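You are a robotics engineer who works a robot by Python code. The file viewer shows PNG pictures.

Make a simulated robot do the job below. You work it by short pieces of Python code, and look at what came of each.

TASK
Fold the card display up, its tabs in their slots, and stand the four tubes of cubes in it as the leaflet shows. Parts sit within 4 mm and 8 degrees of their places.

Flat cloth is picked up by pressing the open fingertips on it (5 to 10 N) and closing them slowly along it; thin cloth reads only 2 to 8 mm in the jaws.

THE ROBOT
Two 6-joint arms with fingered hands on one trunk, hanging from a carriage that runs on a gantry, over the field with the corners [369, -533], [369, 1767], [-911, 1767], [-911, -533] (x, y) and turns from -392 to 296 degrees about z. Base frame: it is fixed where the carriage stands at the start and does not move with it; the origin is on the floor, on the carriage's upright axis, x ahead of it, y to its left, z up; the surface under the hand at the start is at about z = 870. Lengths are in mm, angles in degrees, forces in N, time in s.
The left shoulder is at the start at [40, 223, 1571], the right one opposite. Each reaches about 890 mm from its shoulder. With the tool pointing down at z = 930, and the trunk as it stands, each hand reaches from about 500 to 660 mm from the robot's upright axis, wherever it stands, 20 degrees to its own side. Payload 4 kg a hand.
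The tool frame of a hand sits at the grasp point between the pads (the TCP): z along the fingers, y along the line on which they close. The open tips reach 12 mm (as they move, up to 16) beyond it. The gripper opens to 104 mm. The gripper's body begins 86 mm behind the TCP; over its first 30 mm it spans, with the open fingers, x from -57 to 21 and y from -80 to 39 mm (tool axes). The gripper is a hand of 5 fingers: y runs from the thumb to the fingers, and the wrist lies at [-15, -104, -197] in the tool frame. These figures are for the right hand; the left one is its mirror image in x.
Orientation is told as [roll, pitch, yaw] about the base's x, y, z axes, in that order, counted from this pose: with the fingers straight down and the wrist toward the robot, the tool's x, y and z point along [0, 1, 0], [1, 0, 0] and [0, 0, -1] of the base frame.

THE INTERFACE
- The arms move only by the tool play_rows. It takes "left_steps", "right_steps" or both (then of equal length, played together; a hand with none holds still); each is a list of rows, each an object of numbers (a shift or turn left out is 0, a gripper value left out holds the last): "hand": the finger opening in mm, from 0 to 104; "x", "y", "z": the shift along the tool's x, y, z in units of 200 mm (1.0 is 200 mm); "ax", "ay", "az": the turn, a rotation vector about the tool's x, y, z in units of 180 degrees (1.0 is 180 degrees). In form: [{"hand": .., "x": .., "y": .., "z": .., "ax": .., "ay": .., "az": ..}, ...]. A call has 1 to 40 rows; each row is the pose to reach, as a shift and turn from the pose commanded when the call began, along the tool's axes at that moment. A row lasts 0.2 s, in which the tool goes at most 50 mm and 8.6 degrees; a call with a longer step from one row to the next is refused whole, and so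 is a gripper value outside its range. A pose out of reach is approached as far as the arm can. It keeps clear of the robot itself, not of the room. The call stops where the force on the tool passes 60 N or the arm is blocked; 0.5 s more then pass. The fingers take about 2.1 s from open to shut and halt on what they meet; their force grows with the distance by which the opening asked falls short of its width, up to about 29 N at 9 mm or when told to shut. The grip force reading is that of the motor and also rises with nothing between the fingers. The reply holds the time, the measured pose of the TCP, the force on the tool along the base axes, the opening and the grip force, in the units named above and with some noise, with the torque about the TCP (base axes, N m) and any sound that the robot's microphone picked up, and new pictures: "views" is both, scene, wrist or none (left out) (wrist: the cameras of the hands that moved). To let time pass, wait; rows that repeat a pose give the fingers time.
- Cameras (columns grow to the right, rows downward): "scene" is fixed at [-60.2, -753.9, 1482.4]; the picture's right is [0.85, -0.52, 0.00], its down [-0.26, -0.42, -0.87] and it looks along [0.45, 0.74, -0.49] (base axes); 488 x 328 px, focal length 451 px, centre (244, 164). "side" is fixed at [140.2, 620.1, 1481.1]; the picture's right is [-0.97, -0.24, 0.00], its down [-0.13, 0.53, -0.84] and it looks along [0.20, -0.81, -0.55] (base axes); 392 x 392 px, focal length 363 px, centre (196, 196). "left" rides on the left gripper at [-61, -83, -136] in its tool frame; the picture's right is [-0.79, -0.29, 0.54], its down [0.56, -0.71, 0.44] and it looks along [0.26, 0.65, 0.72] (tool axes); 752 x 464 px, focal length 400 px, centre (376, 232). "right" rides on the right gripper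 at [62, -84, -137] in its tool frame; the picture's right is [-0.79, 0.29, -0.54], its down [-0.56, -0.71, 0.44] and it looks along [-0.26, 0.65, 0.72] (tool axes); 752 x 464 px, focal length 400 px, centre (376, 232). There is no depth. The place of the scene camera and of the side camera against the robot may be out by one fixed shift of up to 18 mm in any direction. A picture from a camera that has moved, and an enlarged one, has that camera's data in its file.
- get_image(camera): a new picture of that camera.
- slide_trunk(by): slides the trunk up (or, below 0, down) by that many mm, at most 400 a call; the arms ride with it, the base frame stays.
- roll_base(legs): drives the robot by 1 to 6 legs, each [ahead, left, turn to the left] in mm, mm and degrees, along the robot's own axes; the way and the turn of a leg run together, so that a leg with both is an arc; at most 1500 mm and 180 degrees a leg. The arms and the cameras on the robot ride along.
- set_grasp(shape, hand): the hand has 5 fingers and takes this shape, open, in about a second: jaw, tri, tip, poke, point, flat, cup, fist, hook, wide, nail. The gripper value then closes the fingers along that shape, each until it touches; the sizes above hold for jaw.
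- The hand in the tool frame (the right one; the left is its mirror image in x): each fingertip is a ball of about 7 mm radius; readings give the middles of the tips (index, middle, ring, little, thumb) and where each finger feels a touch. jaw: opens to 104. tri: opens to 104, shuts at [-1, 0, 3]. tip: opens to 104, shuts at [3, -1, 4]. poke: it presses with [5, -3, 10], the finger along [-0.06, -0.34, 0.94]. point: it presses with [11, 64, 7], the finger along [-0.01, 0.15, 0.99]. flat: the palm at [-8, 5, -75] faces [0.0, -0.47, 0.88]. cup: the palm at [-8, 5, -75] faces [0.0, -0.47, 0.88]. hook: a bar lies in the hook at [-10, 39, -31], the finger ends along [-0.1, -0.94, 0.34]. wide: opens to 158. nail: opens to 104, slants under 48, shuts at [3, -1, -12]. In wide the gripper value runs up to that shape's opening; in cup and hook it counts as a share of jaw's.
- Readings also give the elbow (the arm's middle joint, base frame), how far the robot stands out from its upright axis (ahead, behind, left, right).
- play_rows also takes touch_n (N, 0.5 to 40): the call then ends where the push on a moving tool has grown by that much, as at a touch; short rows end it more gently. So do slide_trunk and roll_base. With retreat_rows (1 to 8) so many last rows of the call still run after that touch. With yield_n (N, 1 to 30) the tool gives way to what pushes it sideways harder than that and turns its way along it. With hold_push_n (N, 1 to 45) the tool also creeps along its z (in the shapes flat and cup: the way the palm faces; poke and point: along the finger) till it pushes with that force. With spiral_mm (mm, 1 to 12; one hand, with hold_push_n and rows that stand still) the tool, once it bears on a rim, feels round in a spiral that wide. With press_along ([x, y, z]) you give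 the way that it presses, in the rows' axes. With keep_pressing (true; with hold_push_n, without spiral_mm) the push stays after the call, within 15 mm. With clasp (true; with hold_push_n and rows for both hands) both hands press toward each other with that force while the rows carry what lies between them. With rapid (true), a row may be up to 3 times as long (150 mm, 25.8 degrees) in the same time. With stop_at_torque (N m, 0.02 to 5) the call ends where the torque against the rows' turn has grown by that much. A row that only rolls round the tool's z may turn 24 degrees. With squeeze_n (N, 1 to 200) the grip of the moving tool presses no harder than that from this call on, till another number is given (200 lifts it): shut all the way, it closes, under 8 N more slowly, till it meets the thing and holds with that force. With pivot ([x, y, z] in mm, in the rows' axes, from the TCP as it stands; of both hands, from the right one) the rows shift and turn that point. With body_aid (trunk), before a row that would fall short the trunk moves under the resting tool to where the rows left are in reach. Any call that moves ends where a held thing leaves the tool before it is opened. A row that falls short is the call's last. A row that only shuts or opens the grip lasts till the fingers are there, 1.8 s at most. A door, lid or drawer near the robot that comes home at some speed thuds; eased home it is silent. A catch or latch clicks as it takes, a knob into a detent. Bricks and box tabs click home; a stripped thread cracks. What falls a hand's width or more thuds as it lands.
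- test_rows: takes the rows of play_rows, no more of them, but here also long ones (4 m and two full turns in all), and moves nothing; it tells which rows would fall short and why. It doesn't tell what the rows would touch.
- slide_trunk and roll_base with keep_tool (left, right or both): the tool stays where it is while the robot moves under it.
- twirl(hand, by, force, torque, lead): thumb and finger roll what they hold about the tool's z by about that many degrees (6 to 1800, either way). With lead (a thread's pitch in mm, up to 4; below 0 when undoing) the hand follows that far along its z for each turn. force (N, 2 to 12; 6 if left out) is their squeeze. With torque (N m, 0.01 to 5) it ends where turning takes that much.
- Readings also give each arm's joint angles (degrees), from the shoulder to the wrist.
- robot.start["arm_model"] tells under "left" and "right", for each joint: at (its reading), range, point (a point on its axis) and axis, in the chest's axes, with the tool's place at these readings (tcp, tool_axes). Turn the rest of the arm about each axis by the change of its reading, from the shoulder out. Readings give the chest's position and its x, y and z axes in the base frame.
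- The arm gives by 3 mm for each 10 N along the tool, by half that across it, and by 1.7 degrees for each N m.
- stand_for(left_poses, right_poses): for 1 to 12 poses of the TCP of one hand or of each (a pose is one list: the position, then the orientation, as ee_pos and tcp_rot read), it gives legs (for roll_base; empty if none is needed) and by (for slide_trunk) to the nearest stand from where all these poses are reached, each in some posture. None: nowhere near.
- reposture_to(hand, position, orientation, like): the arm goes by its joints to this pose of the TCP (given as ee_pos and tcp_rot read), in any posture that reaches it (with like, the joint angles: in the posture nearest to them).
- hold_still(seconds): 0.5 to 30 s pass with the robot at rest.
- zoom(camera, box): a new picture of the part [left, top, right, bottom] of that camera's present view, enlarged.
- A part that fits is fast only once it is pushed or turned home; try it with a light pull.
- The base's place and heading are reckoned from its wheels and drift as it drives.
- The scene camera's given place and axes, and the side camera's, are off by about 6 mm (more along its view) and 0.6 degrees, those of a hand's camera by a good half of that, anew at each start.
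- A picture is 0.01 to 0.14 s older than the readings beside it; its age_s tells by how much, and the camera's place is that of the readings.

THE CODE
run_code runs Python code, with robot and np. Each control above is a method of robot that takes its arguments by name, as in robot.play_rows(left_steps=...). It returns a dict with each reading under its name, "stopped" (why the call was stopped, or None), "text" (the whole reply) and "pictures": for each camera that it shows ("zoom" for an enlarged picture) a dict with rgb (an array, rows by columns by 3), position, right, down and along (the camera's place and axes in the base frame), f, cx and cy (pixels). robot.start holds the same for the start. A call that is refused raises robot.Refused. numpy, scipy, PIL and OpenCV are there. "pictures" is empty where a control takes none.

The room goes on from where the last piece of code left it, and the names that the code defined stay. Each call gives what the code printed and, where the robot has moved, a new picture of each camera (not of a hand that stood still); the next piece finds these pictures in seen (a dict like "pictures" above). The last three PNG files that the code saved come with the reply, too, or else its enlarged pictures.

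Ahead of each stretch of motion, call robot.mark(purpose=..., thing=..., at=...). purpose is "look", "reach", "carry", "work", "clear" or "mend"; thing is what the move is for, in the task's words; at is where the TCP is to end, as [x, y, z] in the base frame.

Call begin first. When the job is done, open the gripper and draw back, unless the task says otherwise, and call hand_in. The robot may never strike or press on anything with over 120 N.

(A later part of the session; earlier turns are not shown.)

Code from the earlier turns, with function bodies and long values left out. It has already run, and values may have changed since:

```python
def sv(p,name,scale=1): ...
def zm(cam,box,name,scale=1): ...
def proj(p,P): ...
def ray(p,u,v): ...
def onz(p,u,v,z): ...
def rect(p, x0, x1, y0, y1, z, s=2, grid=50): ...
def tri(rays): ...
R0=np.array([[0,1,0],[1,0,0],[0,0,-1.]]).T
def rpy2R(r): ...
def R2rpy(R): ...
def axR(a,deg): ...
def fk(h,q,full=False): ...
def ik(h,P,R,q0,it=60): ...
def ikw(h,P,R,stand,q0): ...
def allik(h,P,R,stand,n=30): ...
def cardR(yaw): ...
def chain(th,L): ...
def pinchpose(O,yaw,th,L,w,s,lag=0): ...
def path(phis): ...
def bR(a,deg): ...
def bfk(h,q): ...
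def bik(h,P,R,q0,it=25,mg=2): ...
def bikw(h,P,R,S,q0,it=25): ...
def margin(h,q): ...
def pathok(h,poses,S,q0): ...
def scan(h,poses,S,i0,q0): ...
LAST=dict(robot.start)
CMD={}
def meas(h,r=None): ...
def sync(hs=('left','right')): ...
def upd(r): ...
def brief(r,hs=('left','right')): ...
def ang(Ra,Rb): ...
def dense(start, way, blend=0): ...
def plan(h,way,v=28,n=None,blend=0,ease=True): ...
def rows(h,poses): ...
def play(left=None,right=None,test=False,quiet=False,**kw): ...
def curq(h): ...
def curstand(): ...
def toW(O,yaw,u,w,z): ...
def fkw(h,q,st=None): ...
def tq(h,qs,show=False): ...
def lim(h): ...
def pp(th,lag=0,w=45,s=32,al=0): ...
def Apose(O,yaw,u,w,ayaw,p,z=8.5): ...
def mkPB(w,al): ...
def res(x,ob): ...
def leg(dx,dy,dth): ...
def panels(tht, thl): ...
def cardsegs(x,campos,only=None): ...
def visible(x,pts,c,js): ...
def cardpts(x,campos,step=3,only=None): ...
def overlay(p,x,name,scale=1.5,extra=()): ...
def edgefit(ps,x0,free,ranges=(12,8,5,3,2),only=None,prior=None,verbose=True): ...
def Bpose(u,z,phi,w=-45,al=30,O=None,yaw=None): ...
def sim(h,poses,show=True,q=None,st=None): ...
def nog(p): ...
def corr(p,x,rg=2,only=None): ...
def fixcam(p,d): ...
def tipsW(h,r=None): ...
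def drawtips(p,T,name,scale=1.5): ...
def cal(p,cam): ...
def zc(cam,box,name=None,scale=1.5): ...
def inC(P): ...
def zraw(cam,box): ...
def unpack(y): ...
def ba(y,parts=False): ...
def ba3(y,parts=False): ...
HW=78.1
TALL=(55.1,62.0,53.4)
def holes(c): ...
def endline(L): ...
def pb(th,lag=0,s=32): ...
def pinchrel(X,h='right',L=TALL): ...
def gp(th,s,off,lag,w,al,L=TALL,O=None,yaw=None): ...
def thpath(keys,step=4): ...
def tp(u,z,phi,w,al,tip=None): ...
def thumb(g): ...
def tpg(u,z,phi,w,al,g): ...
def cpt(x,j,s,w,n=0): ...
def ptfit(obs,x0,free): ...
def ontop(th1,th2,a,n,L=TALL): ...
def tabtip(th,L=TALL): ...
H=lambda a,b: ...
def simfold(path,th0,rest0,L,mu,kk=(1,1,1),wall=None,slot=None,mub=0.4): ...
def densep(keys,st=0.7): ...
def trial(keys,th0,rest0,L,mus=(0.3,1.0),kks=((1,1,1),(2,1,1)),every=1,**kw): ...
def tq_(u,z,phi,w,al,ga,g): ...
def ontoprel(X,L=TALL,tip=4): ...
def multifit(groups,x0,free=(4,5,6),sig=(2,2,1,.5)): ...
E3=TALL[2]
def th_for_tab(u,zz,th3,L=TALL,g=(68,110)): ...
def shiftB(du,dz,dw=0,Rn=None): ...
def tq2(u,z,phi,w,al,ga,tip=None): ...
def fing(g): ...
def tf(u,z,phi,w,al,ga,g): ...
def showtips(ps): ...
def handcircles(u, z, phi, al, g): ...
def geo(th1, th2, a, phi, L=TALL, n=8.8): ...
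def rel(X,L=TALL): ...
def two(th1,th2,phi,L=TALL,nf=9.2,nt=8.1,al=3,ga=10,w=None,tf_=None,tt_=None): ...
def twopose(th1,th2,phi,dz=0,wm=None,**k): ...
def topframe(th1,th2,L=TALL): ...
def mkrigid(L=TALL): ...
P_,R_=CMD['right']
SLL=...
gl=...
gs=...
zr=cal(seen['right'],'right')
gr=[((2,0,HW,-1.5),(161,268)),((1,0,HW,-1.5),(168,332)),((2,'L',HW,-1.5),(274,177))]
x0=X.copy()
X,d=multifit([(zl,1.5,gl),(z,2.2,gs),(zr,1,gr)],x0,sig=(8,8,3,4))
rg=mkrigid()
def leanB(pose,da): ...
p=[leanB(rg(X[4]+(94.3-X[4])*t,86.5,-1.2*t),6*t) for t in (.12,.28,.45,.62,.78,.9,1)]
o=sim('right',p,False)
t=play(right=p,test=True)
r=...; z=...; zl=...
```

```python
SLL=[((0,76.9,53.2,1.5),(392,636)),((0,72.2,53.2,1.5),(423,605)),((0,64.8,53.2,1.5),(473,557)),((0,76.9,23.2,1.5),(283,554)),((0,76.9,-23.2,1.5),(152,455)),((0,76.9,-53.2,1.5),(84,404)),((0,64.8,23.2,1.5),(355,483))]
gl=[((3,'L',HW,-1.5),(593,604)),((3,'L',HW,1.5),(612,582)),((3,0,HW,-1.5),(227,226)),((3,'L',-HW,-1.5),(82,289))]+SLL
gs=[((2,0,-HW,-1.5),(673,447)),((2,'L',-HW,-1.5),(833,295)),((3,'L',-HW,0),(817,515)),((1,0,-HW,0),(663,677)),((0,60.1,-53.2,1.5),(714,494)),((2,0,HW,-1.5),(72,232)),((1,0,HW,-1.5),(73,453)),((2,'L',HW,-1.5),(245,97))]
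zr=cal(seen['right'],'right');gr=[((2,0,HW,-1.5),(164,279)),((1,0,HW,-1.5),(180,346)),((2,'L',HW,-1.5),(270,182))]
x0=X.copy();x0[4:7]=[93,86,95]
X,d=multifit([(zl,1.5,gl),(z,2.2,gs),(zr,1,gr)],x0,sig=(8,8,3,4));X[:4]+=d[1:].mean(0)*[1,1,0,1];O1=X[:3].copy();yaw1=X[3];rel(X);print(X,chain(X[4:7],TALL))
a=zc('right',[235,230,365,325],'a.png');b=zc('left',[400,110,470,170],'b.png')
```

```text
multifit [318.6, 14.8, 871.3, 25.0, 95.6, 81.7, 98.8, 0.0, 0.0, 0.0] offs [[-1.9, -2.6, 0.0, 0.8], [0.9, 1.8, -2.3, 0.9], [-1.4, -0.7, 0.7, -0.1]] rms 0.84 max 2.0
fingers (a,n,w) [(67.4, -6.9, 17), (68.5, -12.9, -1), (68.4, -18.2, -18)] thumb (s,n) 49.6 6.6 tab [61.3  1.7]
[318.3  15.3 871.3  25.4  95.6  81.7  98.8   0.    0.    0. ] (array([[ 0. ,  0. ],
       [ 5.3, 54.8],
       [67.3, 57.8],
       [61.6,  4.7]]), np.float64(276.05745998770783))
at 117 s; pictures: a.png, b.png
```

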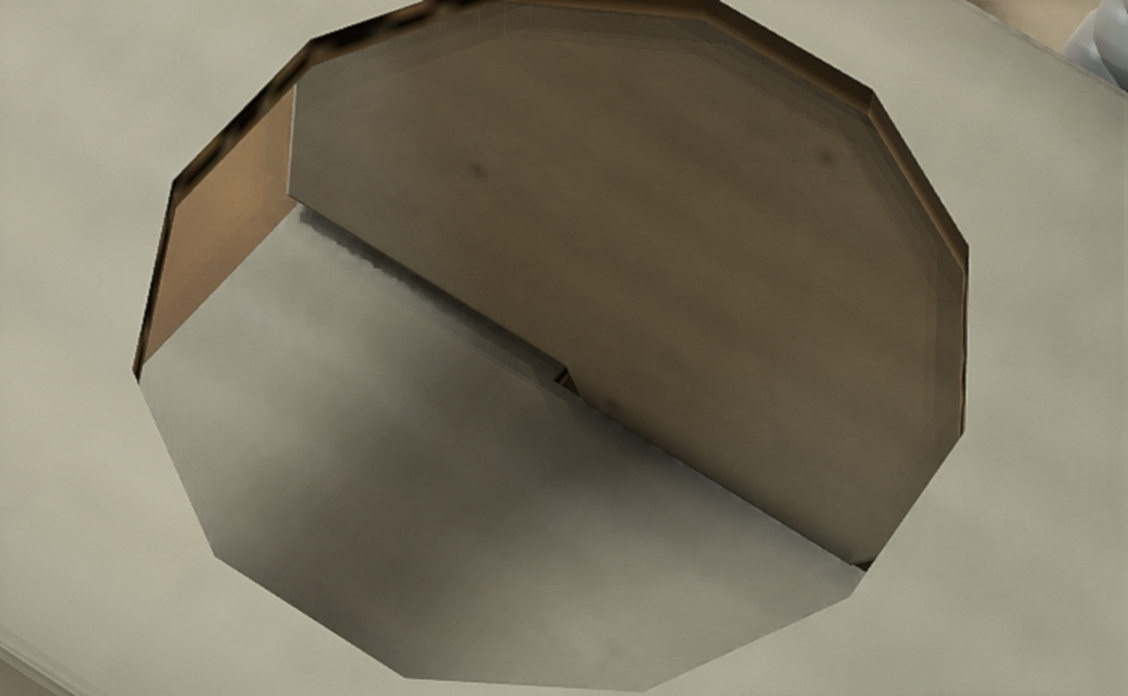

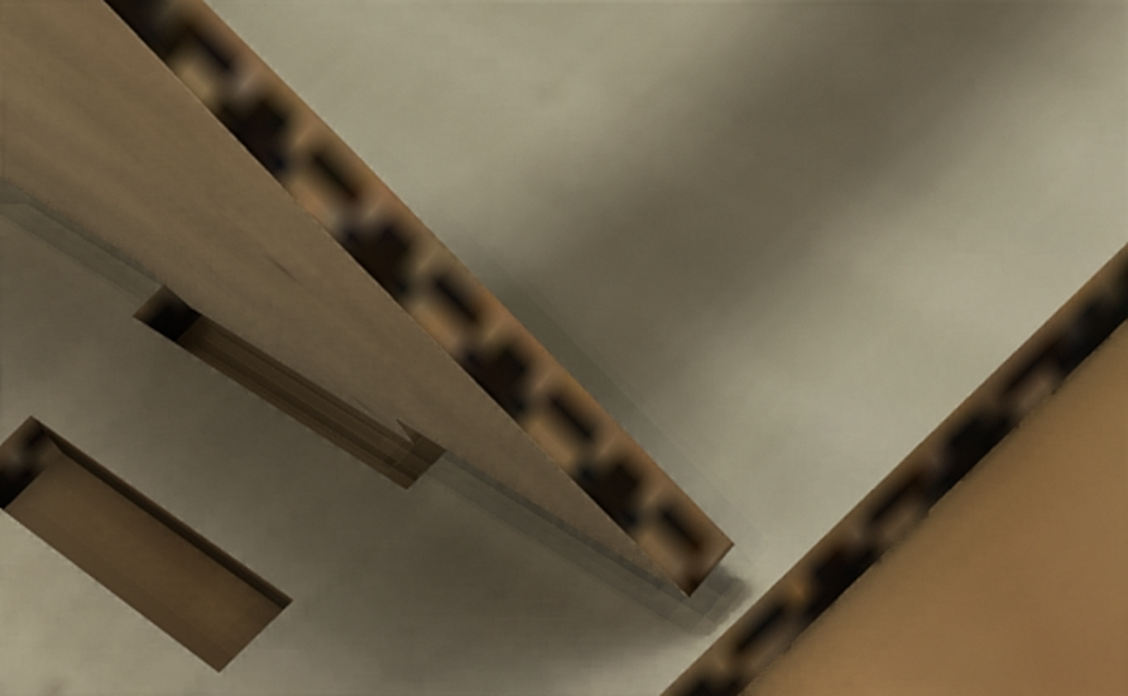

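```python
P_,R_=CMD['right'];Uw=cardR(yaw1)[:,0];Ww=cardR(yaw1)[:,1];Th=tipsW('right')[4]
def rotabout(P_,R_,C,axis,deg): Q=axR(axis,deg);return C+Q@(P_-C),Q@R_
p=[]
for t in (.25,.5,.75,1):
    a,b=rotabout(P_,R_,Th,Ww,2.5*t);p.append((a+Uw*2*t,b,None))
r=play(right=p+[p[-1]]*2,squeeze_n=6);print([inC(t) for t in tipsW('right')])
z=zc('scene',[180,165,280,232],'a.png',2.2);zl=zc('left',[340,40,540,180],'b.png')
```

```text
right off target [-0.6 -0.1  2.2] 0.3
t 119.2 stopped: None
  right [354.5, 33.6, 921.4] [23.0, 3.7, 36.9] F [-0.2, -1.8, 0.3] M [0.06, -0.06, -0.02] w 62.8 gf 6.0 q [-6.2, -10.3, 0.0, 91.9, 28.2, -74.0, -39.2]
  | left_mean force: [0.62, 0.43, 7.91]
  | left_still pressing with: 8
  | left_touch: [[-11.8, 61.9, 5.3], -, -, -, -]
  | right_mean force: [-0.54, -2.08, 0.91]
  | right_touch: [[9.7, 31.4, 3.5], [-9.1, 27.0, 4.2], [-26.9, 24.0, 1.1], -, [-1.4, -37.1, 2.8]]
  | right joints allow a turn about the tool's z of: [0.0, -110.0]
  | robot x, y, heading: [11.7, 129.3, -3.1]
  | chest position: [11.6, 131.1, 1535.8]
[array([73.6, 17.3, 47.8]), array([73.6,  0.7, 40.6]), array([ 74.6, -17.5,  36.6]), array([ 80.3, -42.7,  39.6]), array([-1.2, -6.5, 50.1])]
at 119 s; pictures: scene, left, side, a.png, b.png
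```

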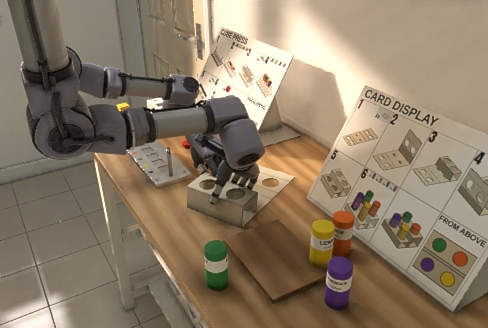

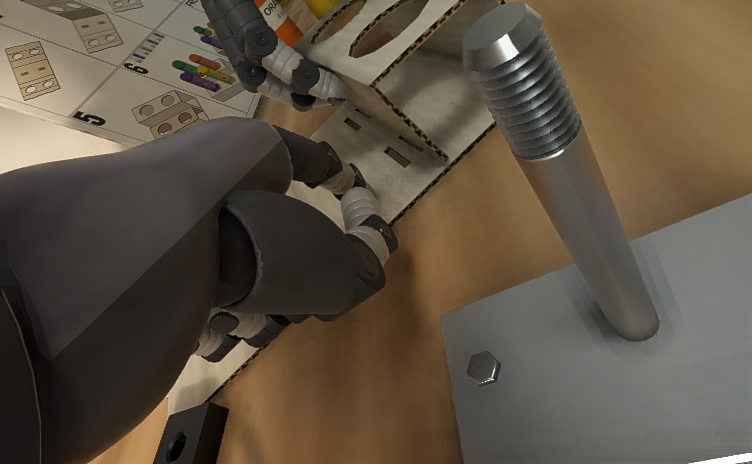

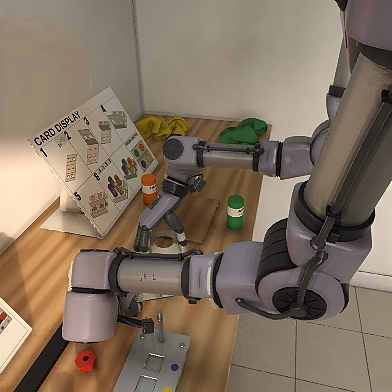

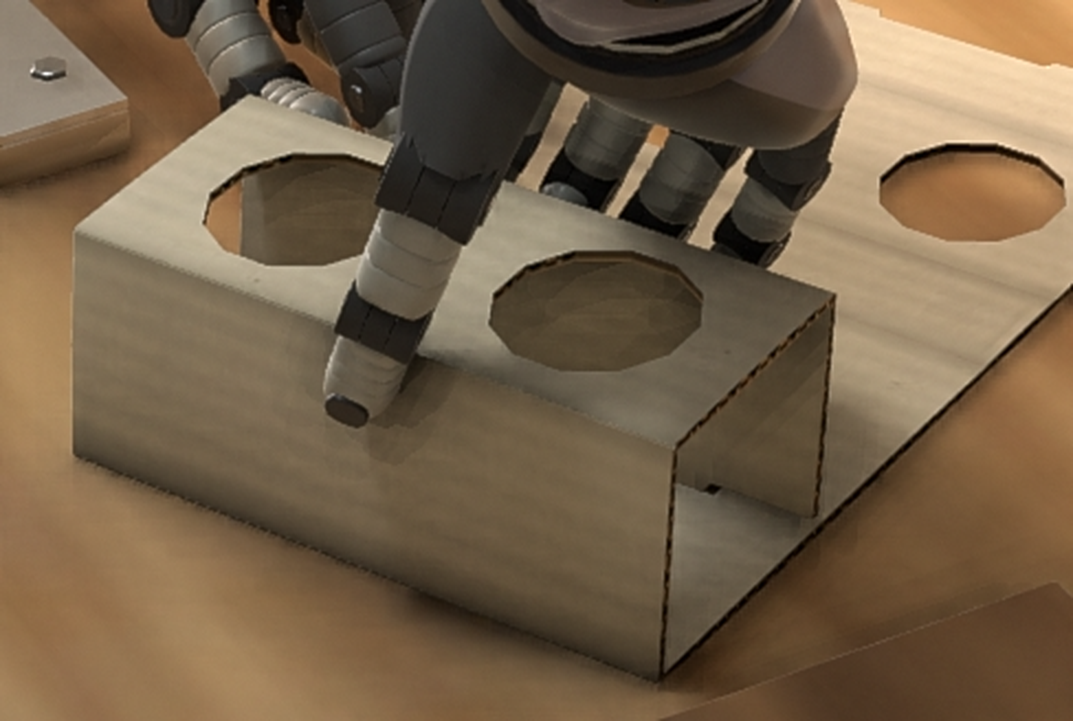

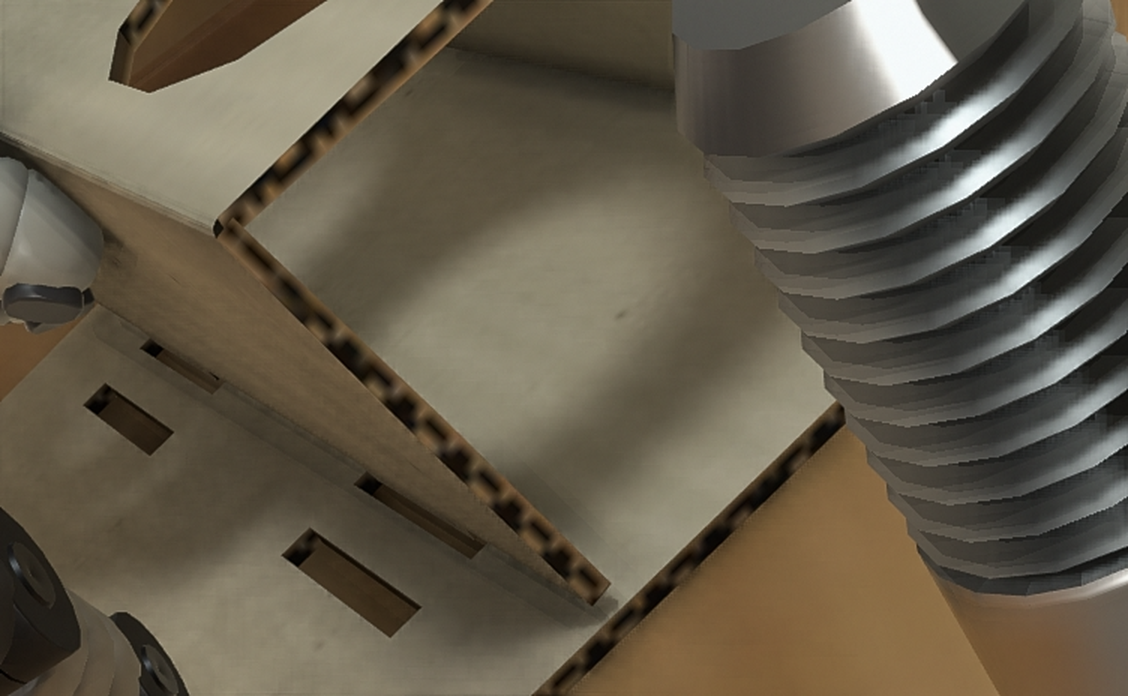

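```python
P_,R_=CMD['right']
p=[(P_+Uw*t*1.0+[0,0,-1.0*t],R_,None) for t in (.3,.6,1,1,1)]
r=play(right=p,squeeze_n=2);print([inC(t) for t in tipsW('right')])
zl=zc('left',[340,40,540,180],'b.png');b=zc('left',[400,110,470,170],'c.png')
```

```text
right off target [0.4 0.2 1.6] 0.3
t 120.7 stopped: None
  right [356.4, 34.3, 919.8] [23.1, 3.7, 37.0] F [-3.1, -1.8, 1.4] M [0.02, 0.02, -0.01] w 62.5 gf 2.3 q [-5.9, -10.3, 0.0, 91.2, 28.0, -73.8, -39.2]
  | left_mean force: [0.78, 0.5, 8.35]
  | left_still pressing with: 8
  | left_touch: [[-12.3, 62.7, 3.8], -, -, -, -]
  | right_mean force: [-1.91, -1.78, 0.98]
  | right_touch: [[9.6, 30.8, 3.6], -, -, -, [-1.0, -38.4, 3.2]]
  | right joints allow a turn about the tool's z of: [0.0, -110.0]
  | robot x, y, heading: [11.6, 129.3, -3.1]
  | chest position: [11.4, 131.1, 1535.8]
  | heard: click, click
[array([76.6, 17.3, 46.6]), array([76.6,  0.3, 38.3]), array([ 76.6, -17.9,  35. ]), array([ 82.4, -42.8,  37.9]), array([-1.1, -6.6, 48.5])]
at 121 s; pictures: scene, side, b.png, c.png
```

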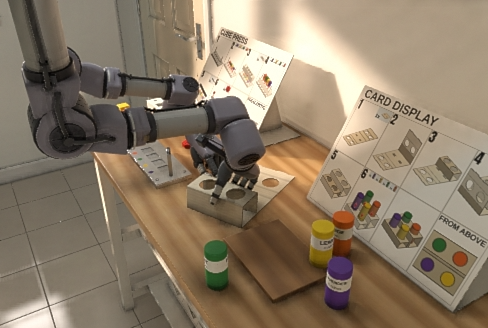

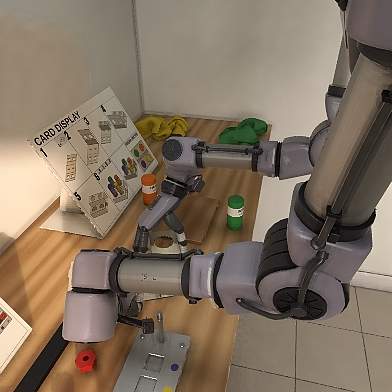

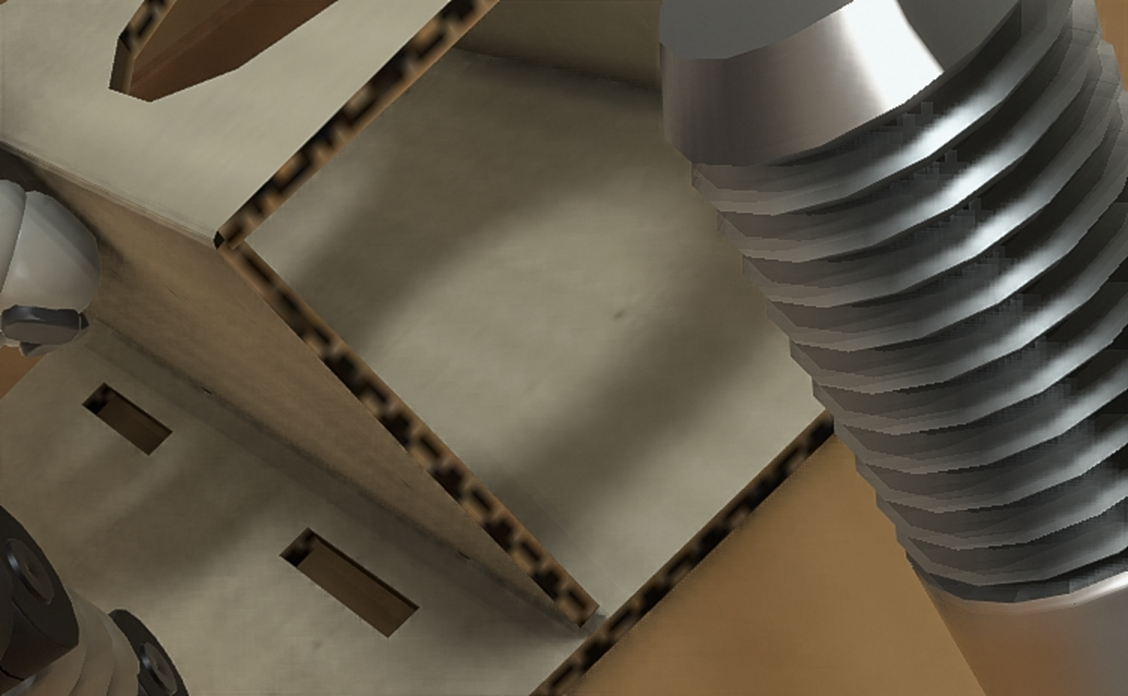

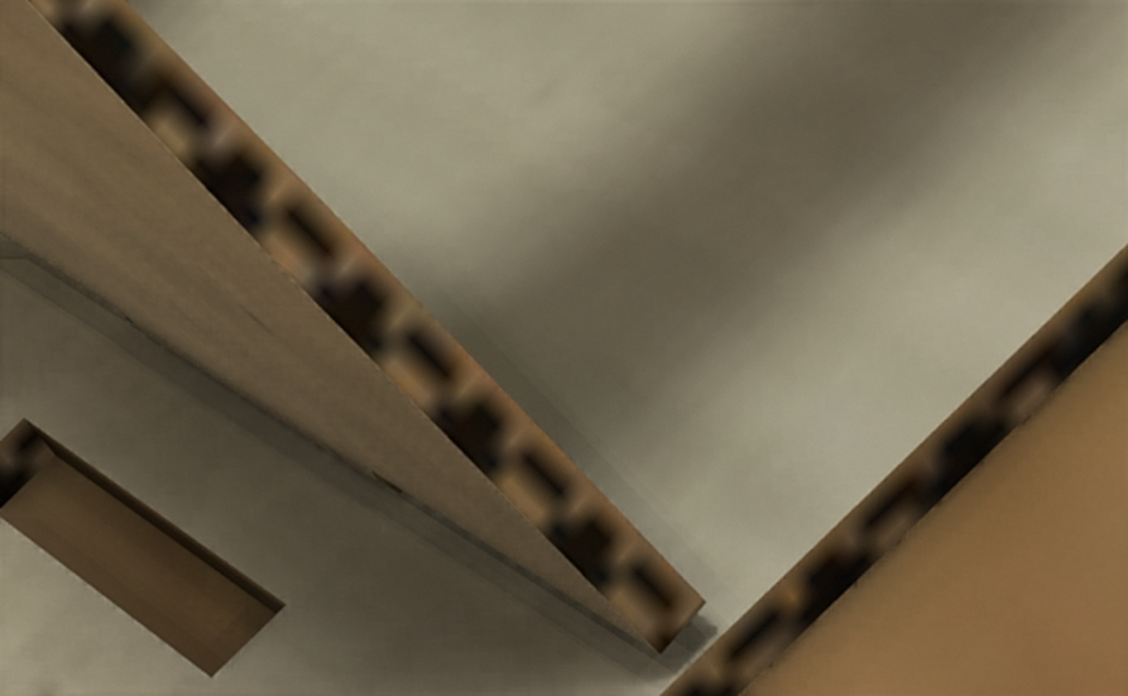

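```python
print(R0)
print(LAST.keys())
print(LAST['text'])
p1=zc('scene',[180,165,280,232],'a.png',1.8)
p2=zc('left',[340,40,540,180],'b.png',1.2)
r=robot.get_image(camera='side');ps=cal(r['pictures']['side'],'side');sv(ps,'c.png',2.2)
```

```text
[[ 0.  1.  0.]
 [ 1.  0.  0.]
 [ 0.  0. -1.]]
dict_keys(['stopped', 'text', 'time_s', 'left_ee_pos', 'left_tcp_rot', 'left_ft_force', 'left_moment', 'left_gripper_width', 'left_finger_force', 'left_shape', 'left_fingertips', 'left_joint angles', 'left_elbow', 'right_ee_pos', 'right_tcp_rot', 'right_ft_force', 'right_moment', 'right_gripper_width', 'right_finger_force', 'right_shape', 'right_fingertips', 'right_joint angles', 'right_elbow', 'trunk travel left (down, up)', 'robot x, y, heading', 'stands out', 'chest position', 'chest axes', 'pictures', 'arm_model', "left joints allow a turn about the tool's z of", "right joints allow a turn about the tool's z of", 'left_touch', 'stopped in row 5 (left hand)', 'left_still pressing with', 'left_mean force', 'right_mean force', 'right_touch', 'heard'])
time_s: 120.7
left_ee_pos: [388.7, 168.6, 866.0]
left_tcp_rot: [0.1, -10.1, -79.2]
left_ft_force: [0.2, -0.5, 9.0]
left_mean force: [0.78, 0.5, 8.35]
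left_still pressing with: 8
left_moment: [-0.56, 0.01, 0.09]
left_gripper_width: 96.3
left_finger_force: 0.0
left_shape: point
left_fingertips: [[-11.2, 63.5, -0.7], [9.8, -7.1, -56.3], [26.2, -9.3, -62.0], [42.3, -11.2, -67.3], [-18.0, 31.6, -27.3]]
left_touch: [[-12.3, 62.7, 3.8], -, -, -, -]
left_joint angles: [0.9, -8.7, 0.0, 74.1, 40.2, -67.8, -90.0]
left_elbow: [96.1, 296.9, 1196.1]
right_ee_pos: [356.4, 34.3, 919.8]
right_tcp_rot: [23.1, 3.7, 37.0]
right_ft_force: [-3.1, -1.8, 1.4]
right_mean force: [-1.91, -1.78, 0.98]
right_moment: [0.02, 0.02, -0.01]
right_gripper_width: 62.5
right_finger_force: 2.3
right_shape: jaw
right_fingertips: [[8.7, 36.7, 3.2], [-9.9, 33.8, 4.5], [-27.7, 30.4, 0.8], [-50.1, 30.9, -12.0], [0.3, -44.2, 3.2]]
right_touch: [[9.6, 30.8, 3.6], -, -, -, [-1.0, -38.4, 3.2]]
right_joint angles: [-5.9, -10.3, 0.0, 91.2, 28.0, -73.8, -39.2]
right_elbow: [36.2, -32.2, 1195.7]
right joints allow a turn about the tool's z of: [0.0, -110.0]
trunk travel left (down, up): [-708.0, 92.0]
robot x, y, heading: [11.6, 129.3, -3.1]
stands out: [438.0, 94.0, 286.0, 288.0]
chest position: [11.4, 131.1, 1535.8]
chest axes: [[0.9984, -0.0573, 0.0003], [0.0573, 0.9984, -0.0002], [-0.0002, 0.0002, 1.0]]
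heard: click, click
at 121 s; pictures: a.png, b.png, c.png
```

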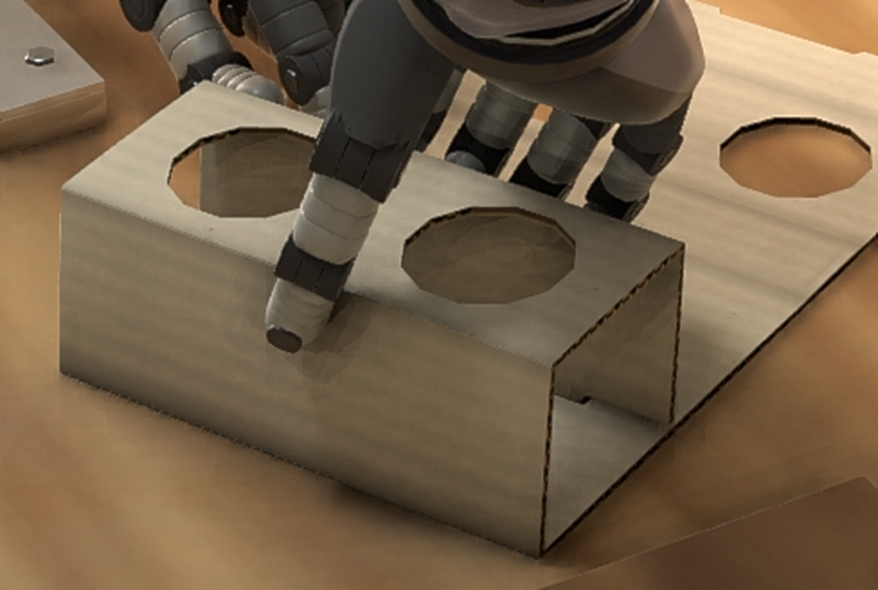

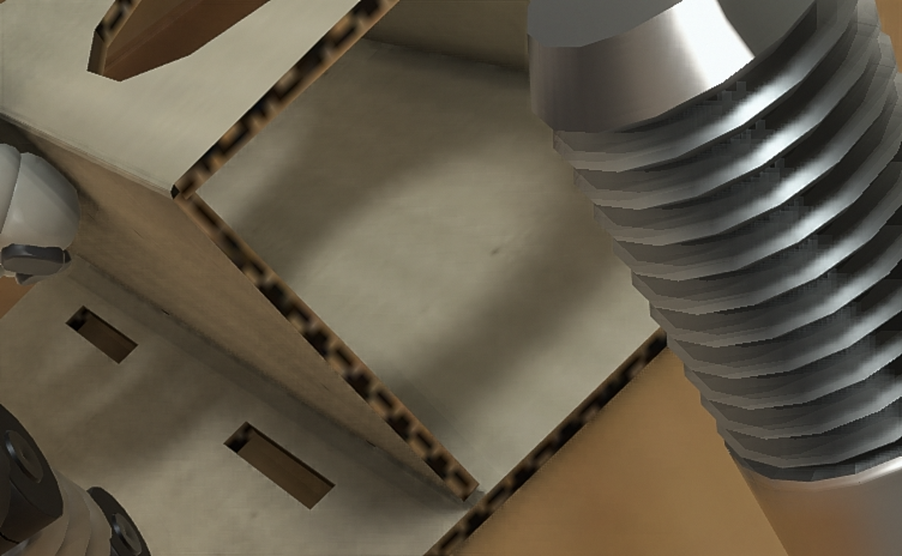

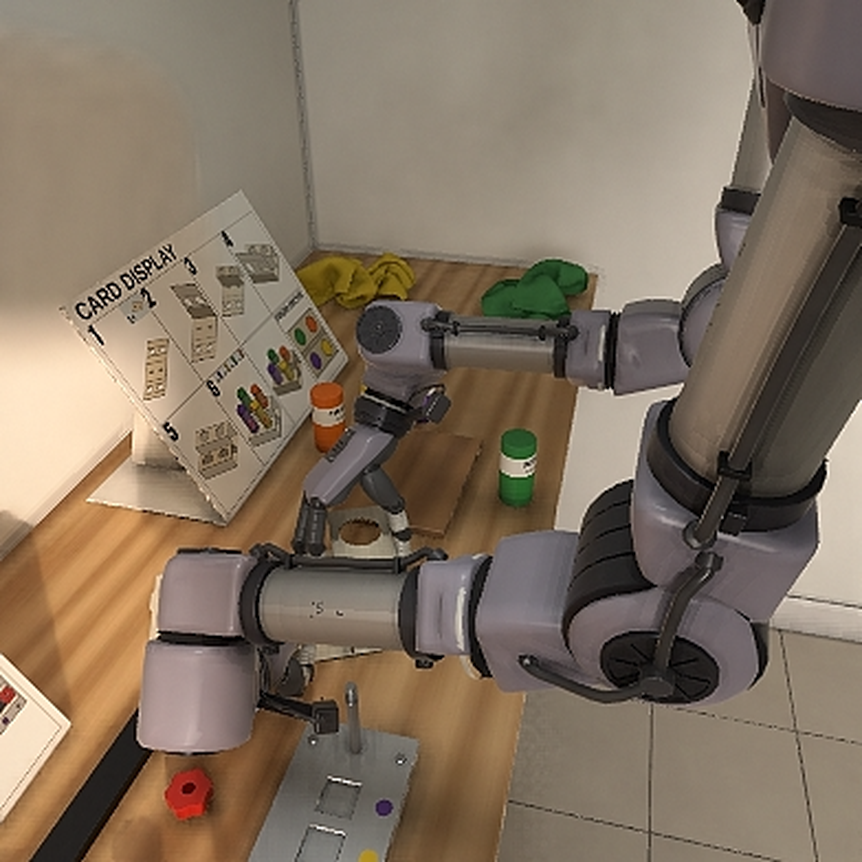

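```python
robot.mark(purpose='clear',thing='tall step of the card display',at=[356,34,919])
P,R=CMD['right']
r=play(right=[(P,R,g) for g in (66,72,80,88,94,94)],squeeze_n=20)
print([inC(t).round(1).tolist() for t in tipsW('right')])
p1=zc('scene',[180,165,280,232],'a.png',1.8)
p2=zc('left',[340,40,540,180],'b.png',1.2)
```

```text
right off target [0.6 1.6 0.6] 0.3
t 124.0 stopped: None
  right [356.6, 35.7, 918.8] [23.0, 3.7, 37.0] F [0.2, 0.0, -0.7] M [0.02, 0.02, 0.0] w 91.7 gf 0.0 q [-5.9, -10.4, 0.0, 91.3, 28.0, -73.8, -39.3]
  | left_mean force: [0.85, 0.09, 8.4]
  | left_still pressing with: 8
  | left_touch: [[-11.6, 61.8, 4.4], -, -, -, -]
  | right_mean force: [-0.26, -0.26, -0.04]
  | right joints allow a turn about the tool's z of: [0.0, -110.0]
  | robot x, y, heading: [11.6, 129.3, -3.1]
  | chest position: [11.6, 131.3, 1535.8]
[[92.8, 23.0, 44.3], [97.5, 5.5, 36.5], [101.5, -15.2, 32.1], [103.7, -42.4, 37.4], [-10.0, -8.5, 48.4]]
at 124 s; pictures: scene, right, left, side, a.png, b.png
```

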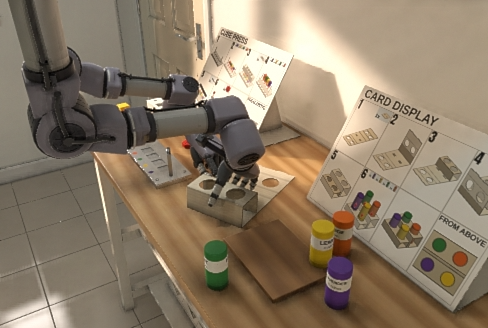

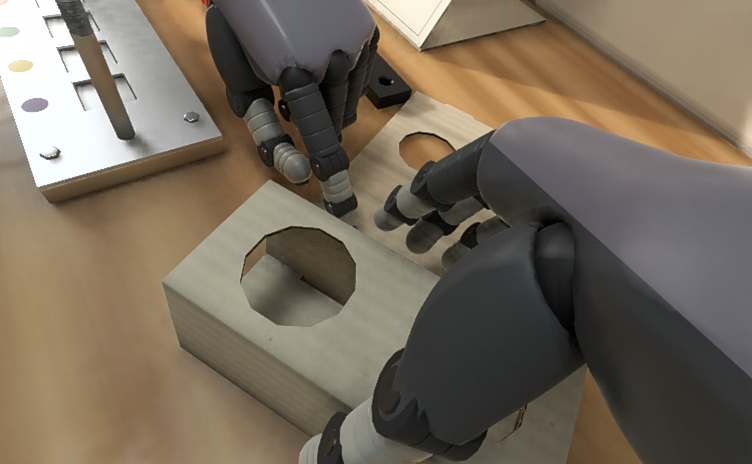

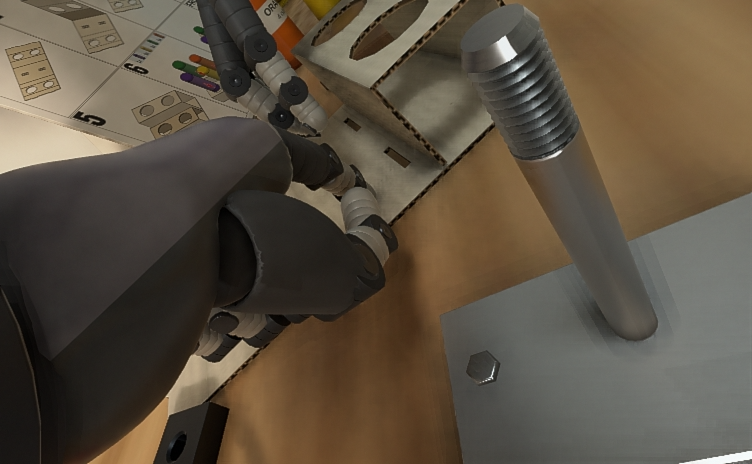

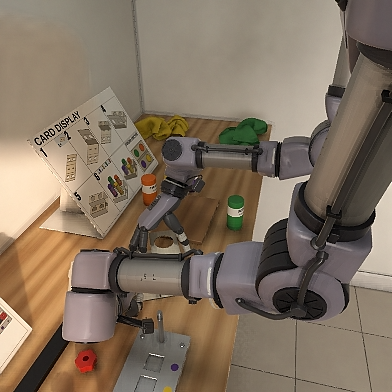

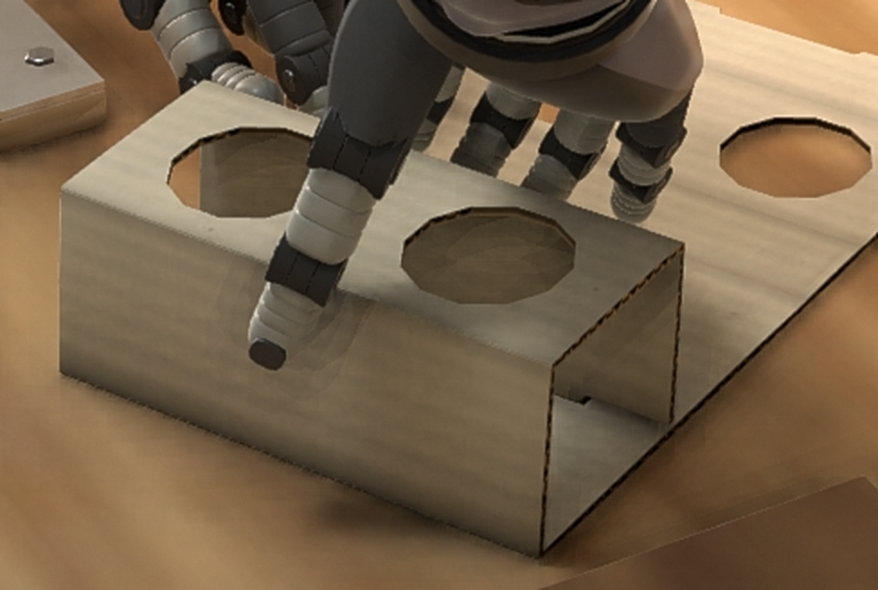

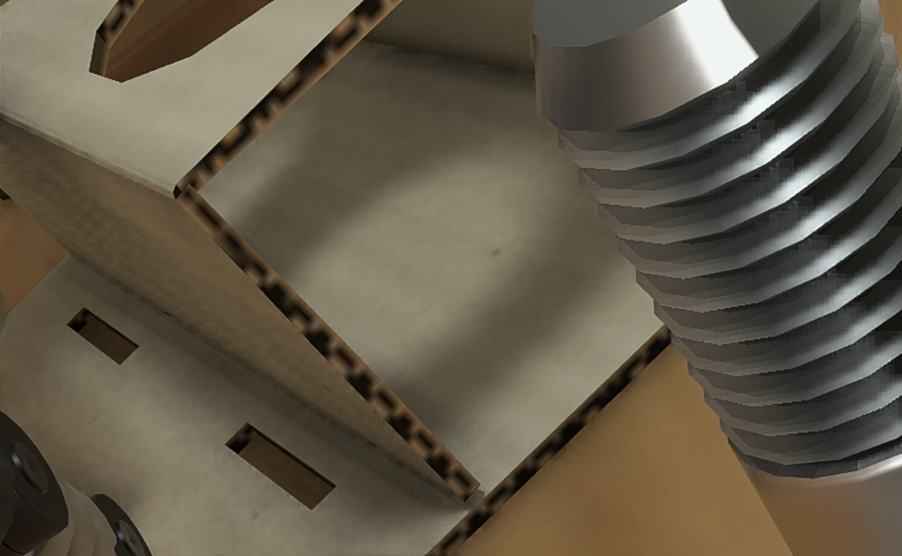

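```python
pr=cal(robot.get_image(camera='right')['pictures']['right'],'right')
pl=cal(robot.get_image(camera='left')['pictures']['left'],'left')
pz=zc('right',[130,150,450,420],'d.png',1.3)
x=X.copy()
overlay(p1,x,'a.png',1.8);overlay(p2,x,'b.png',1.2);overlay(pz,x,'d.png',1.5)
print(p1['rgb'].shape,p2['rgb'].shape,pz['rgb'].shape)
```

```text
(328, 488, 3) (464, 752, 3) (464, 752, 3)
at 124 s; pictures: a.png, b.png, d.png
```

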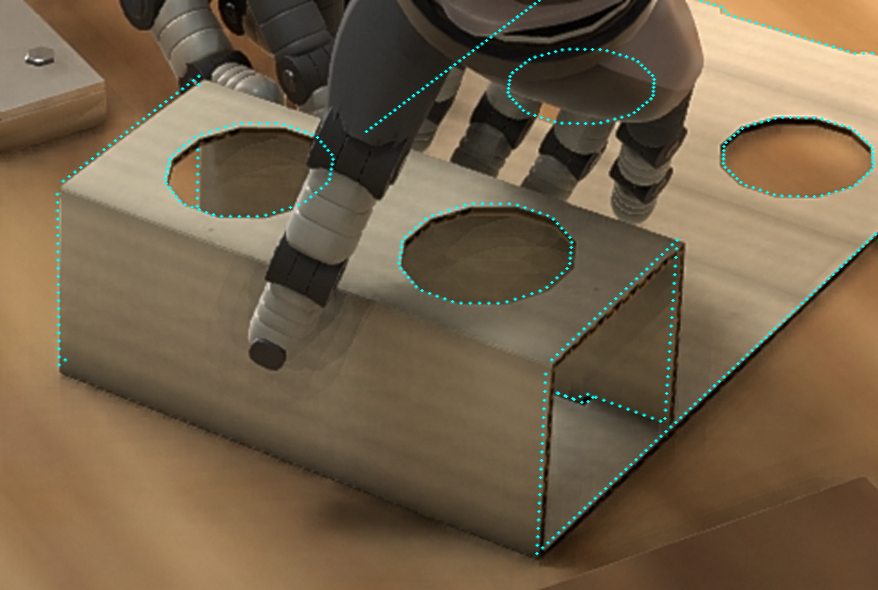

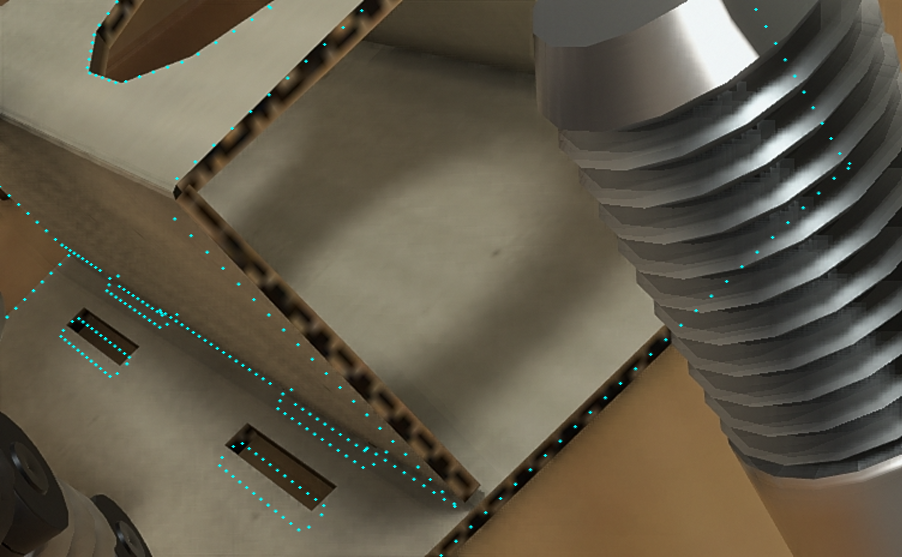

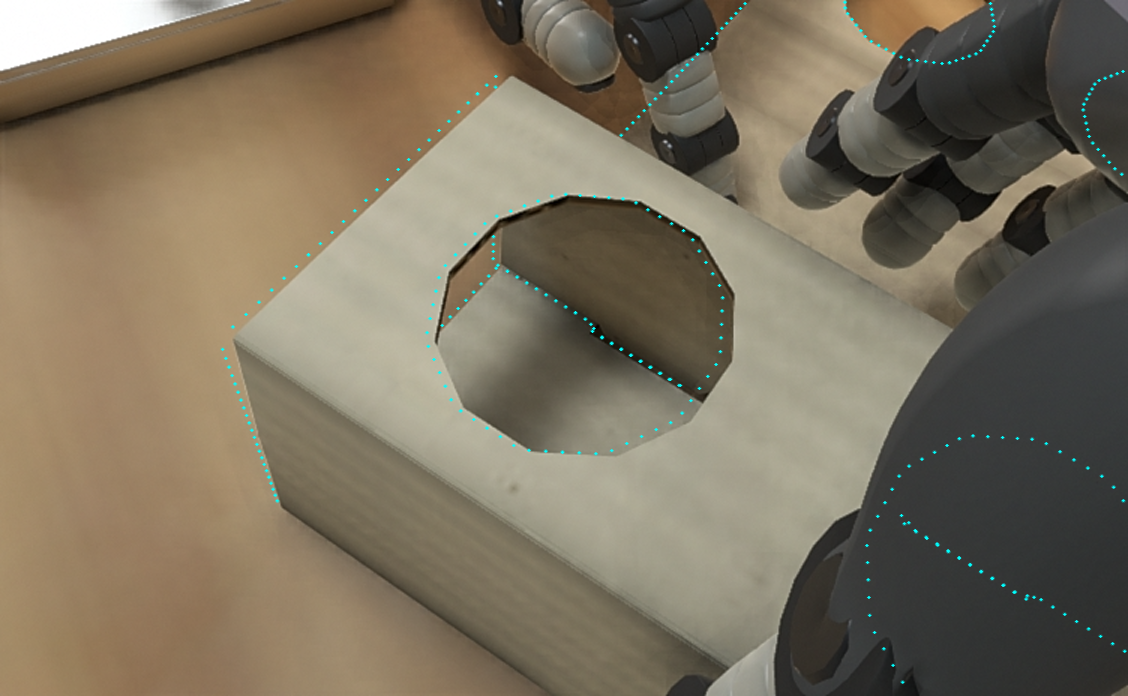

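```python
def onw(p,u,v,w,O=None,yaw=None):
    O=O1 if O is None else O;yaw=yaw1 if yaw is None else yaw
    o,d=ray(p,u,v);Rc=cardR(yaw);o=Rc.T@(o-O);d=Rc.T@d
    return o+d*(w-o[1])/d[1]
def seg(p,s,a,b,w):
    A=onw(p,a[0]/s,a[1]/s,w);B=onw(p,b[0]/s,b[1]/s,w);d=B-A
    print(A.round(1),B.round(1),'ang',round(np.degrees(np.arctan2(d[2],d[0])),1),'len',round(np.linalg.norm(d),1))
for w in (78.1,74):
    print('left',w)
    seg(p2,1.2,(668,325),(484,493),w)
    seg(p2,1.2,(482,487),(196,190),w)
    seg(p2,1.2,(468,501),(181,197),w)
    seg(p2,1.2,(366,0),(173,190),w)
    seg(p2,1.2,(401,0),(196,190),w)
print('scene')
seg(p1,1.8,(543,556),(878,238),-78.1)
seg(p1,1.8,(543,556),(553,366),-78.1)
seg(p1,1.8,(553,366),(682,245),-78.1)
seg(p1,1.8,(673,421),(682,245),-78.1)
seg(p1,1.8,(61,372),(62,189),78.1)
print('right')
seg(pz,1.5,(281,506),(234,341),78.1)
seg(pz,1.5,(234,341),(511,76),78.1)
```

```text
left 78.1
[29.9 78.1  2.8] [59.6 78.1  3.8] ang 1.9 len 29.7
[59.4 78.1  4.6] [65.1 78.1 56.9] ang 83.7 len 52.6
[61.7 78.1  4.6] [66.8 78.1 57.5] ang 84.6 len 53.1
[40.3 78.1 58.4] [67.  78.1 58.6] ang 0.3 len 26.7
[37.3 78.1 55.8] [65.1 78.1 56.9] ang 2.1 len 27.9
left 74
[28.2 74.  -0.3] [58.7 74.   0.7] ang 1.9 len 30.5
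[58.4 74.   1.6] [64.4 74.  55.2] ang 83.7 len 53.9
[60.9 74.   1.5] [66.  74.  55.8] ang 84.6 len 54.5
[38.8 74.  56.8] [66.2 74.  56.9] ang 0.3 len 27.4
[35.7 74.  54.1] [64.4 74.  55.2] ang 2.1 len 28.6
scene
[  1.5 -78.1  -1.4] [176.5 -78.1  -1. ] ang 0.1 len 175.0
[  1.5 -78.1  -1.4] [  7.2 -78.1  54. ] ang 84.1 len 55.7
[  7.2 -78.1  54. ] [ 68.5 -78.1  56.1] ang 2.0 len 61.3
[ 64.5 -78.1   2.5] [ 68.5 -78.1  56.1] ang 85.8 len 53.7
[-0.8 78.1 -1.5] [ 5.8 78.1 54.1] ang 83.2 len 56.0
right
[-1.3 78.1 -1.8] [ 5.7 78.1 53.1] ang 82.7 len 55.3
[ 5.7 78.1 53.1] [70.  78.1 55.7] ang 2.3 len 64.3
at 124 s; pictures: none, as the robot has not moved
```

```python
P,R=CMD['right'];eu=cardR(yaw1)[:,0];ew=cardR(yaw1)[:,1];ez=np.array([0,0,1.])
robot.mark(purpose='work',thing='tall step of the card display (square it up)',at=(P-eu*24+ez*3).round().tolist())
r=play(right=[(P-eu*d+ez*min(d/4,3),R,None) for d in (4,9,13,15,17,19,21,23,25,25,25)],touch_n=3.0)
print([inC(t).round(1).tolist() for t in tipsW('right')])
print('F card',cardR(yaw1).T@np.array(r['right_ft_force']))
p1=zc('scene',[180,165,280,232],'a.png',1.8)
p2=zc('left',[340,40,540,180],'b.png',1.2)
```

```text
right off target [-0.8 -0.3  1.4] 0.3
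t 126.7 stopped: None
  right [332.6, 23.1, 922.6] [23.0, 3.7, 37.0] F [0.5, -0.5, -0.8] M [0.02, 0.01, -0.02] w 91.5 gf 0.0 q [-9.6, -8.9, 0.0, 95.5, 29.6, -74.6, -39.4]
  | left_mean force: [0.4, -0.12, 8.48]
  | left_still pressing with: 8
  | left_touch: [[-11.9, 62.1, 4.2], -, -, -, -]
  | right_mean force: [0.29, 0.06, 0.19]
  | right_touch: [[13.8, 47.9, 6.6], -, -, -, -]
  | right joints allow a turn about the tool's z of: [0.0, -140.0]
  | robot x, y, heading: [11.7, 129.3, -3.1]
  | chest position: [11.6, 131.2, 1535.8]
[[65.7, 21.9, 48.1], [70.4, 4.4, 40.3], [74.4, -16.3, 35.9], [76.6, -43.5, 41.2], [-37.3, -8.7, 52.0]]
F card [ 0.2 -0.7 -0.8]
at 127 s; pictures: scene, right, left, side, a.png, b.png
```

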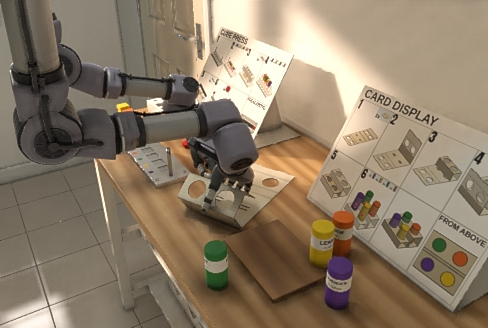

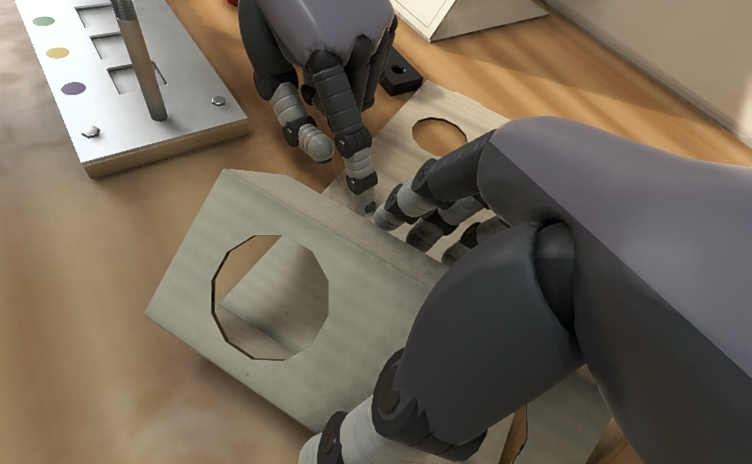

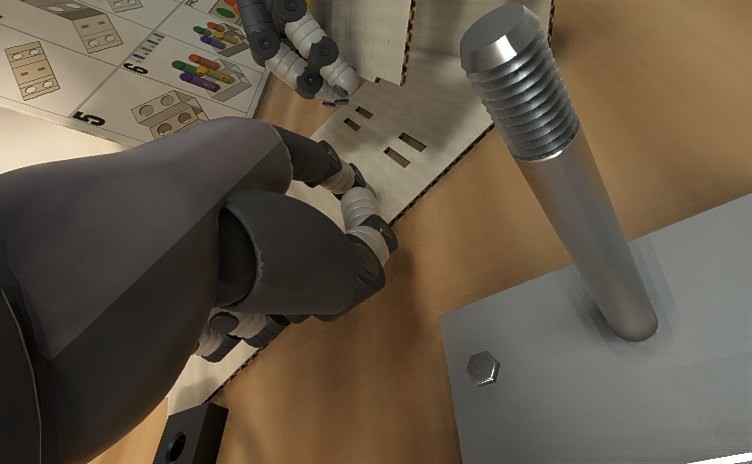

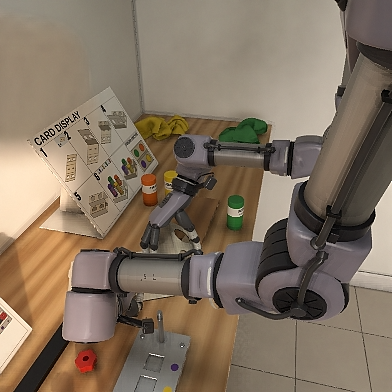

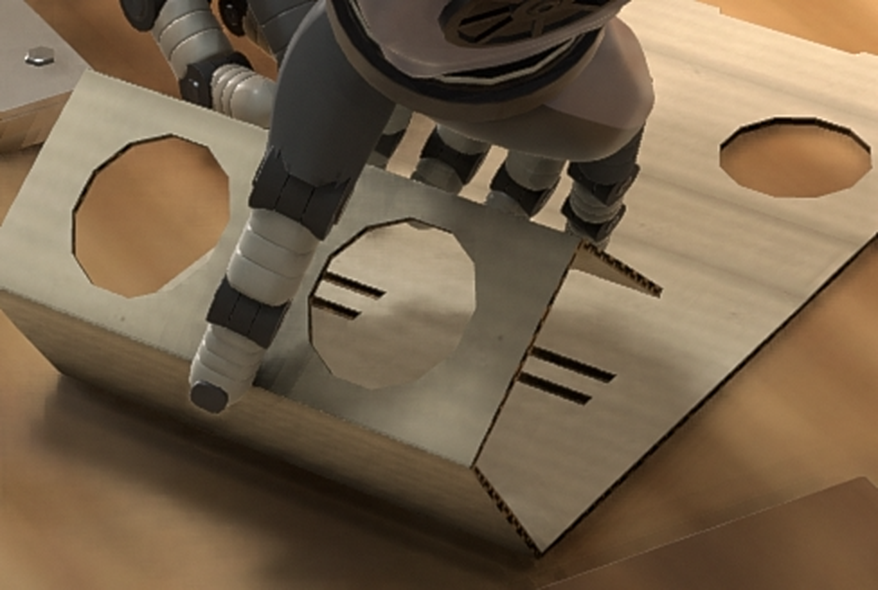

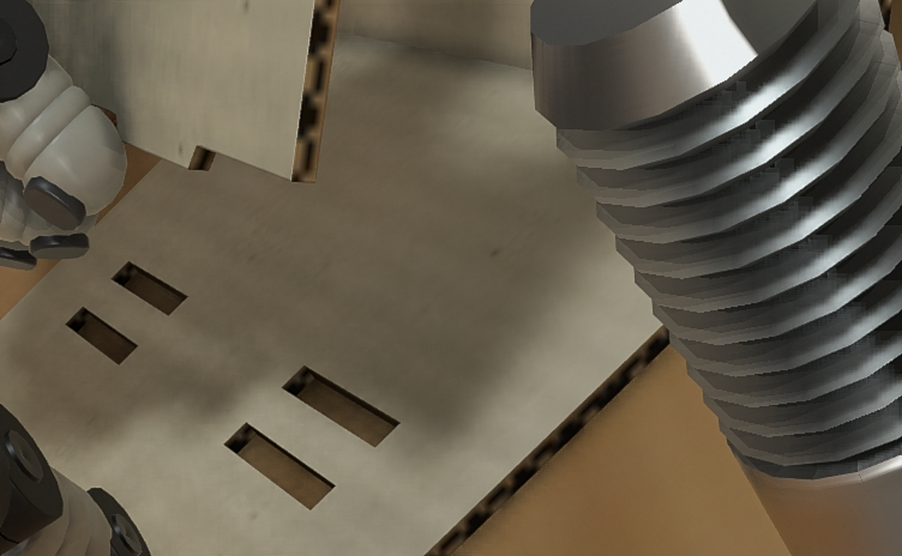

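```python
pr=cal(robot.get_image(camera='right')['pictures']['right'],'right')
gs=[(p1,1.8,[((1,0,-HW),(543,556)),((2,0,-HW),(473,466)),((3,0,-HW),(581,241)),((3,'L',-HW),(661,294)),((3,0,HW),(85,69)),((1,0,HW),(62,372))]),
    (pr,1,[((2,0,HW),(146,315)),((3,0,HW),(223,169))]),
    (p2,1.2,[((3,'L',HW),(305,182)),((3,'L',53.2),(205,147)),((0,60.1,53.2,1.5),(399,423)),((0,64.8,53.2,1.5),(380,446)),((0,76.9,53.2,1.5),(311,509)),((0,76.9,-53.2,1.5),(66,324))])]
x=X.copy();x[4:7]=(55,80,80)
X,d=multifit(gs,x)
print(chain(X[4:7],TALL)[0].round(1),tabtip(X[4:7],TALL) if True else 0)
overlay(p1,X,'a.png',1.8)
```

```text
multifit [318.3, 15.3, 871.3, 25.4, 58.6, 83.5, 81.6, 0.0, 0.0, 0.0] offs [[-0.7, -1.1, -0.5, 0.3], [-0.0, -2.2, 1.6, 0.3], [-1.3, -4.1, -0.4, 0.5]] rms 1.31 max 3.5
[[  0.    0. ]
 [-28.7  47. ]
 [ 20.2  85.1]
 [ 58.9  48.3]] [61.  46.2]
at 127 s; pictures: a.png
```

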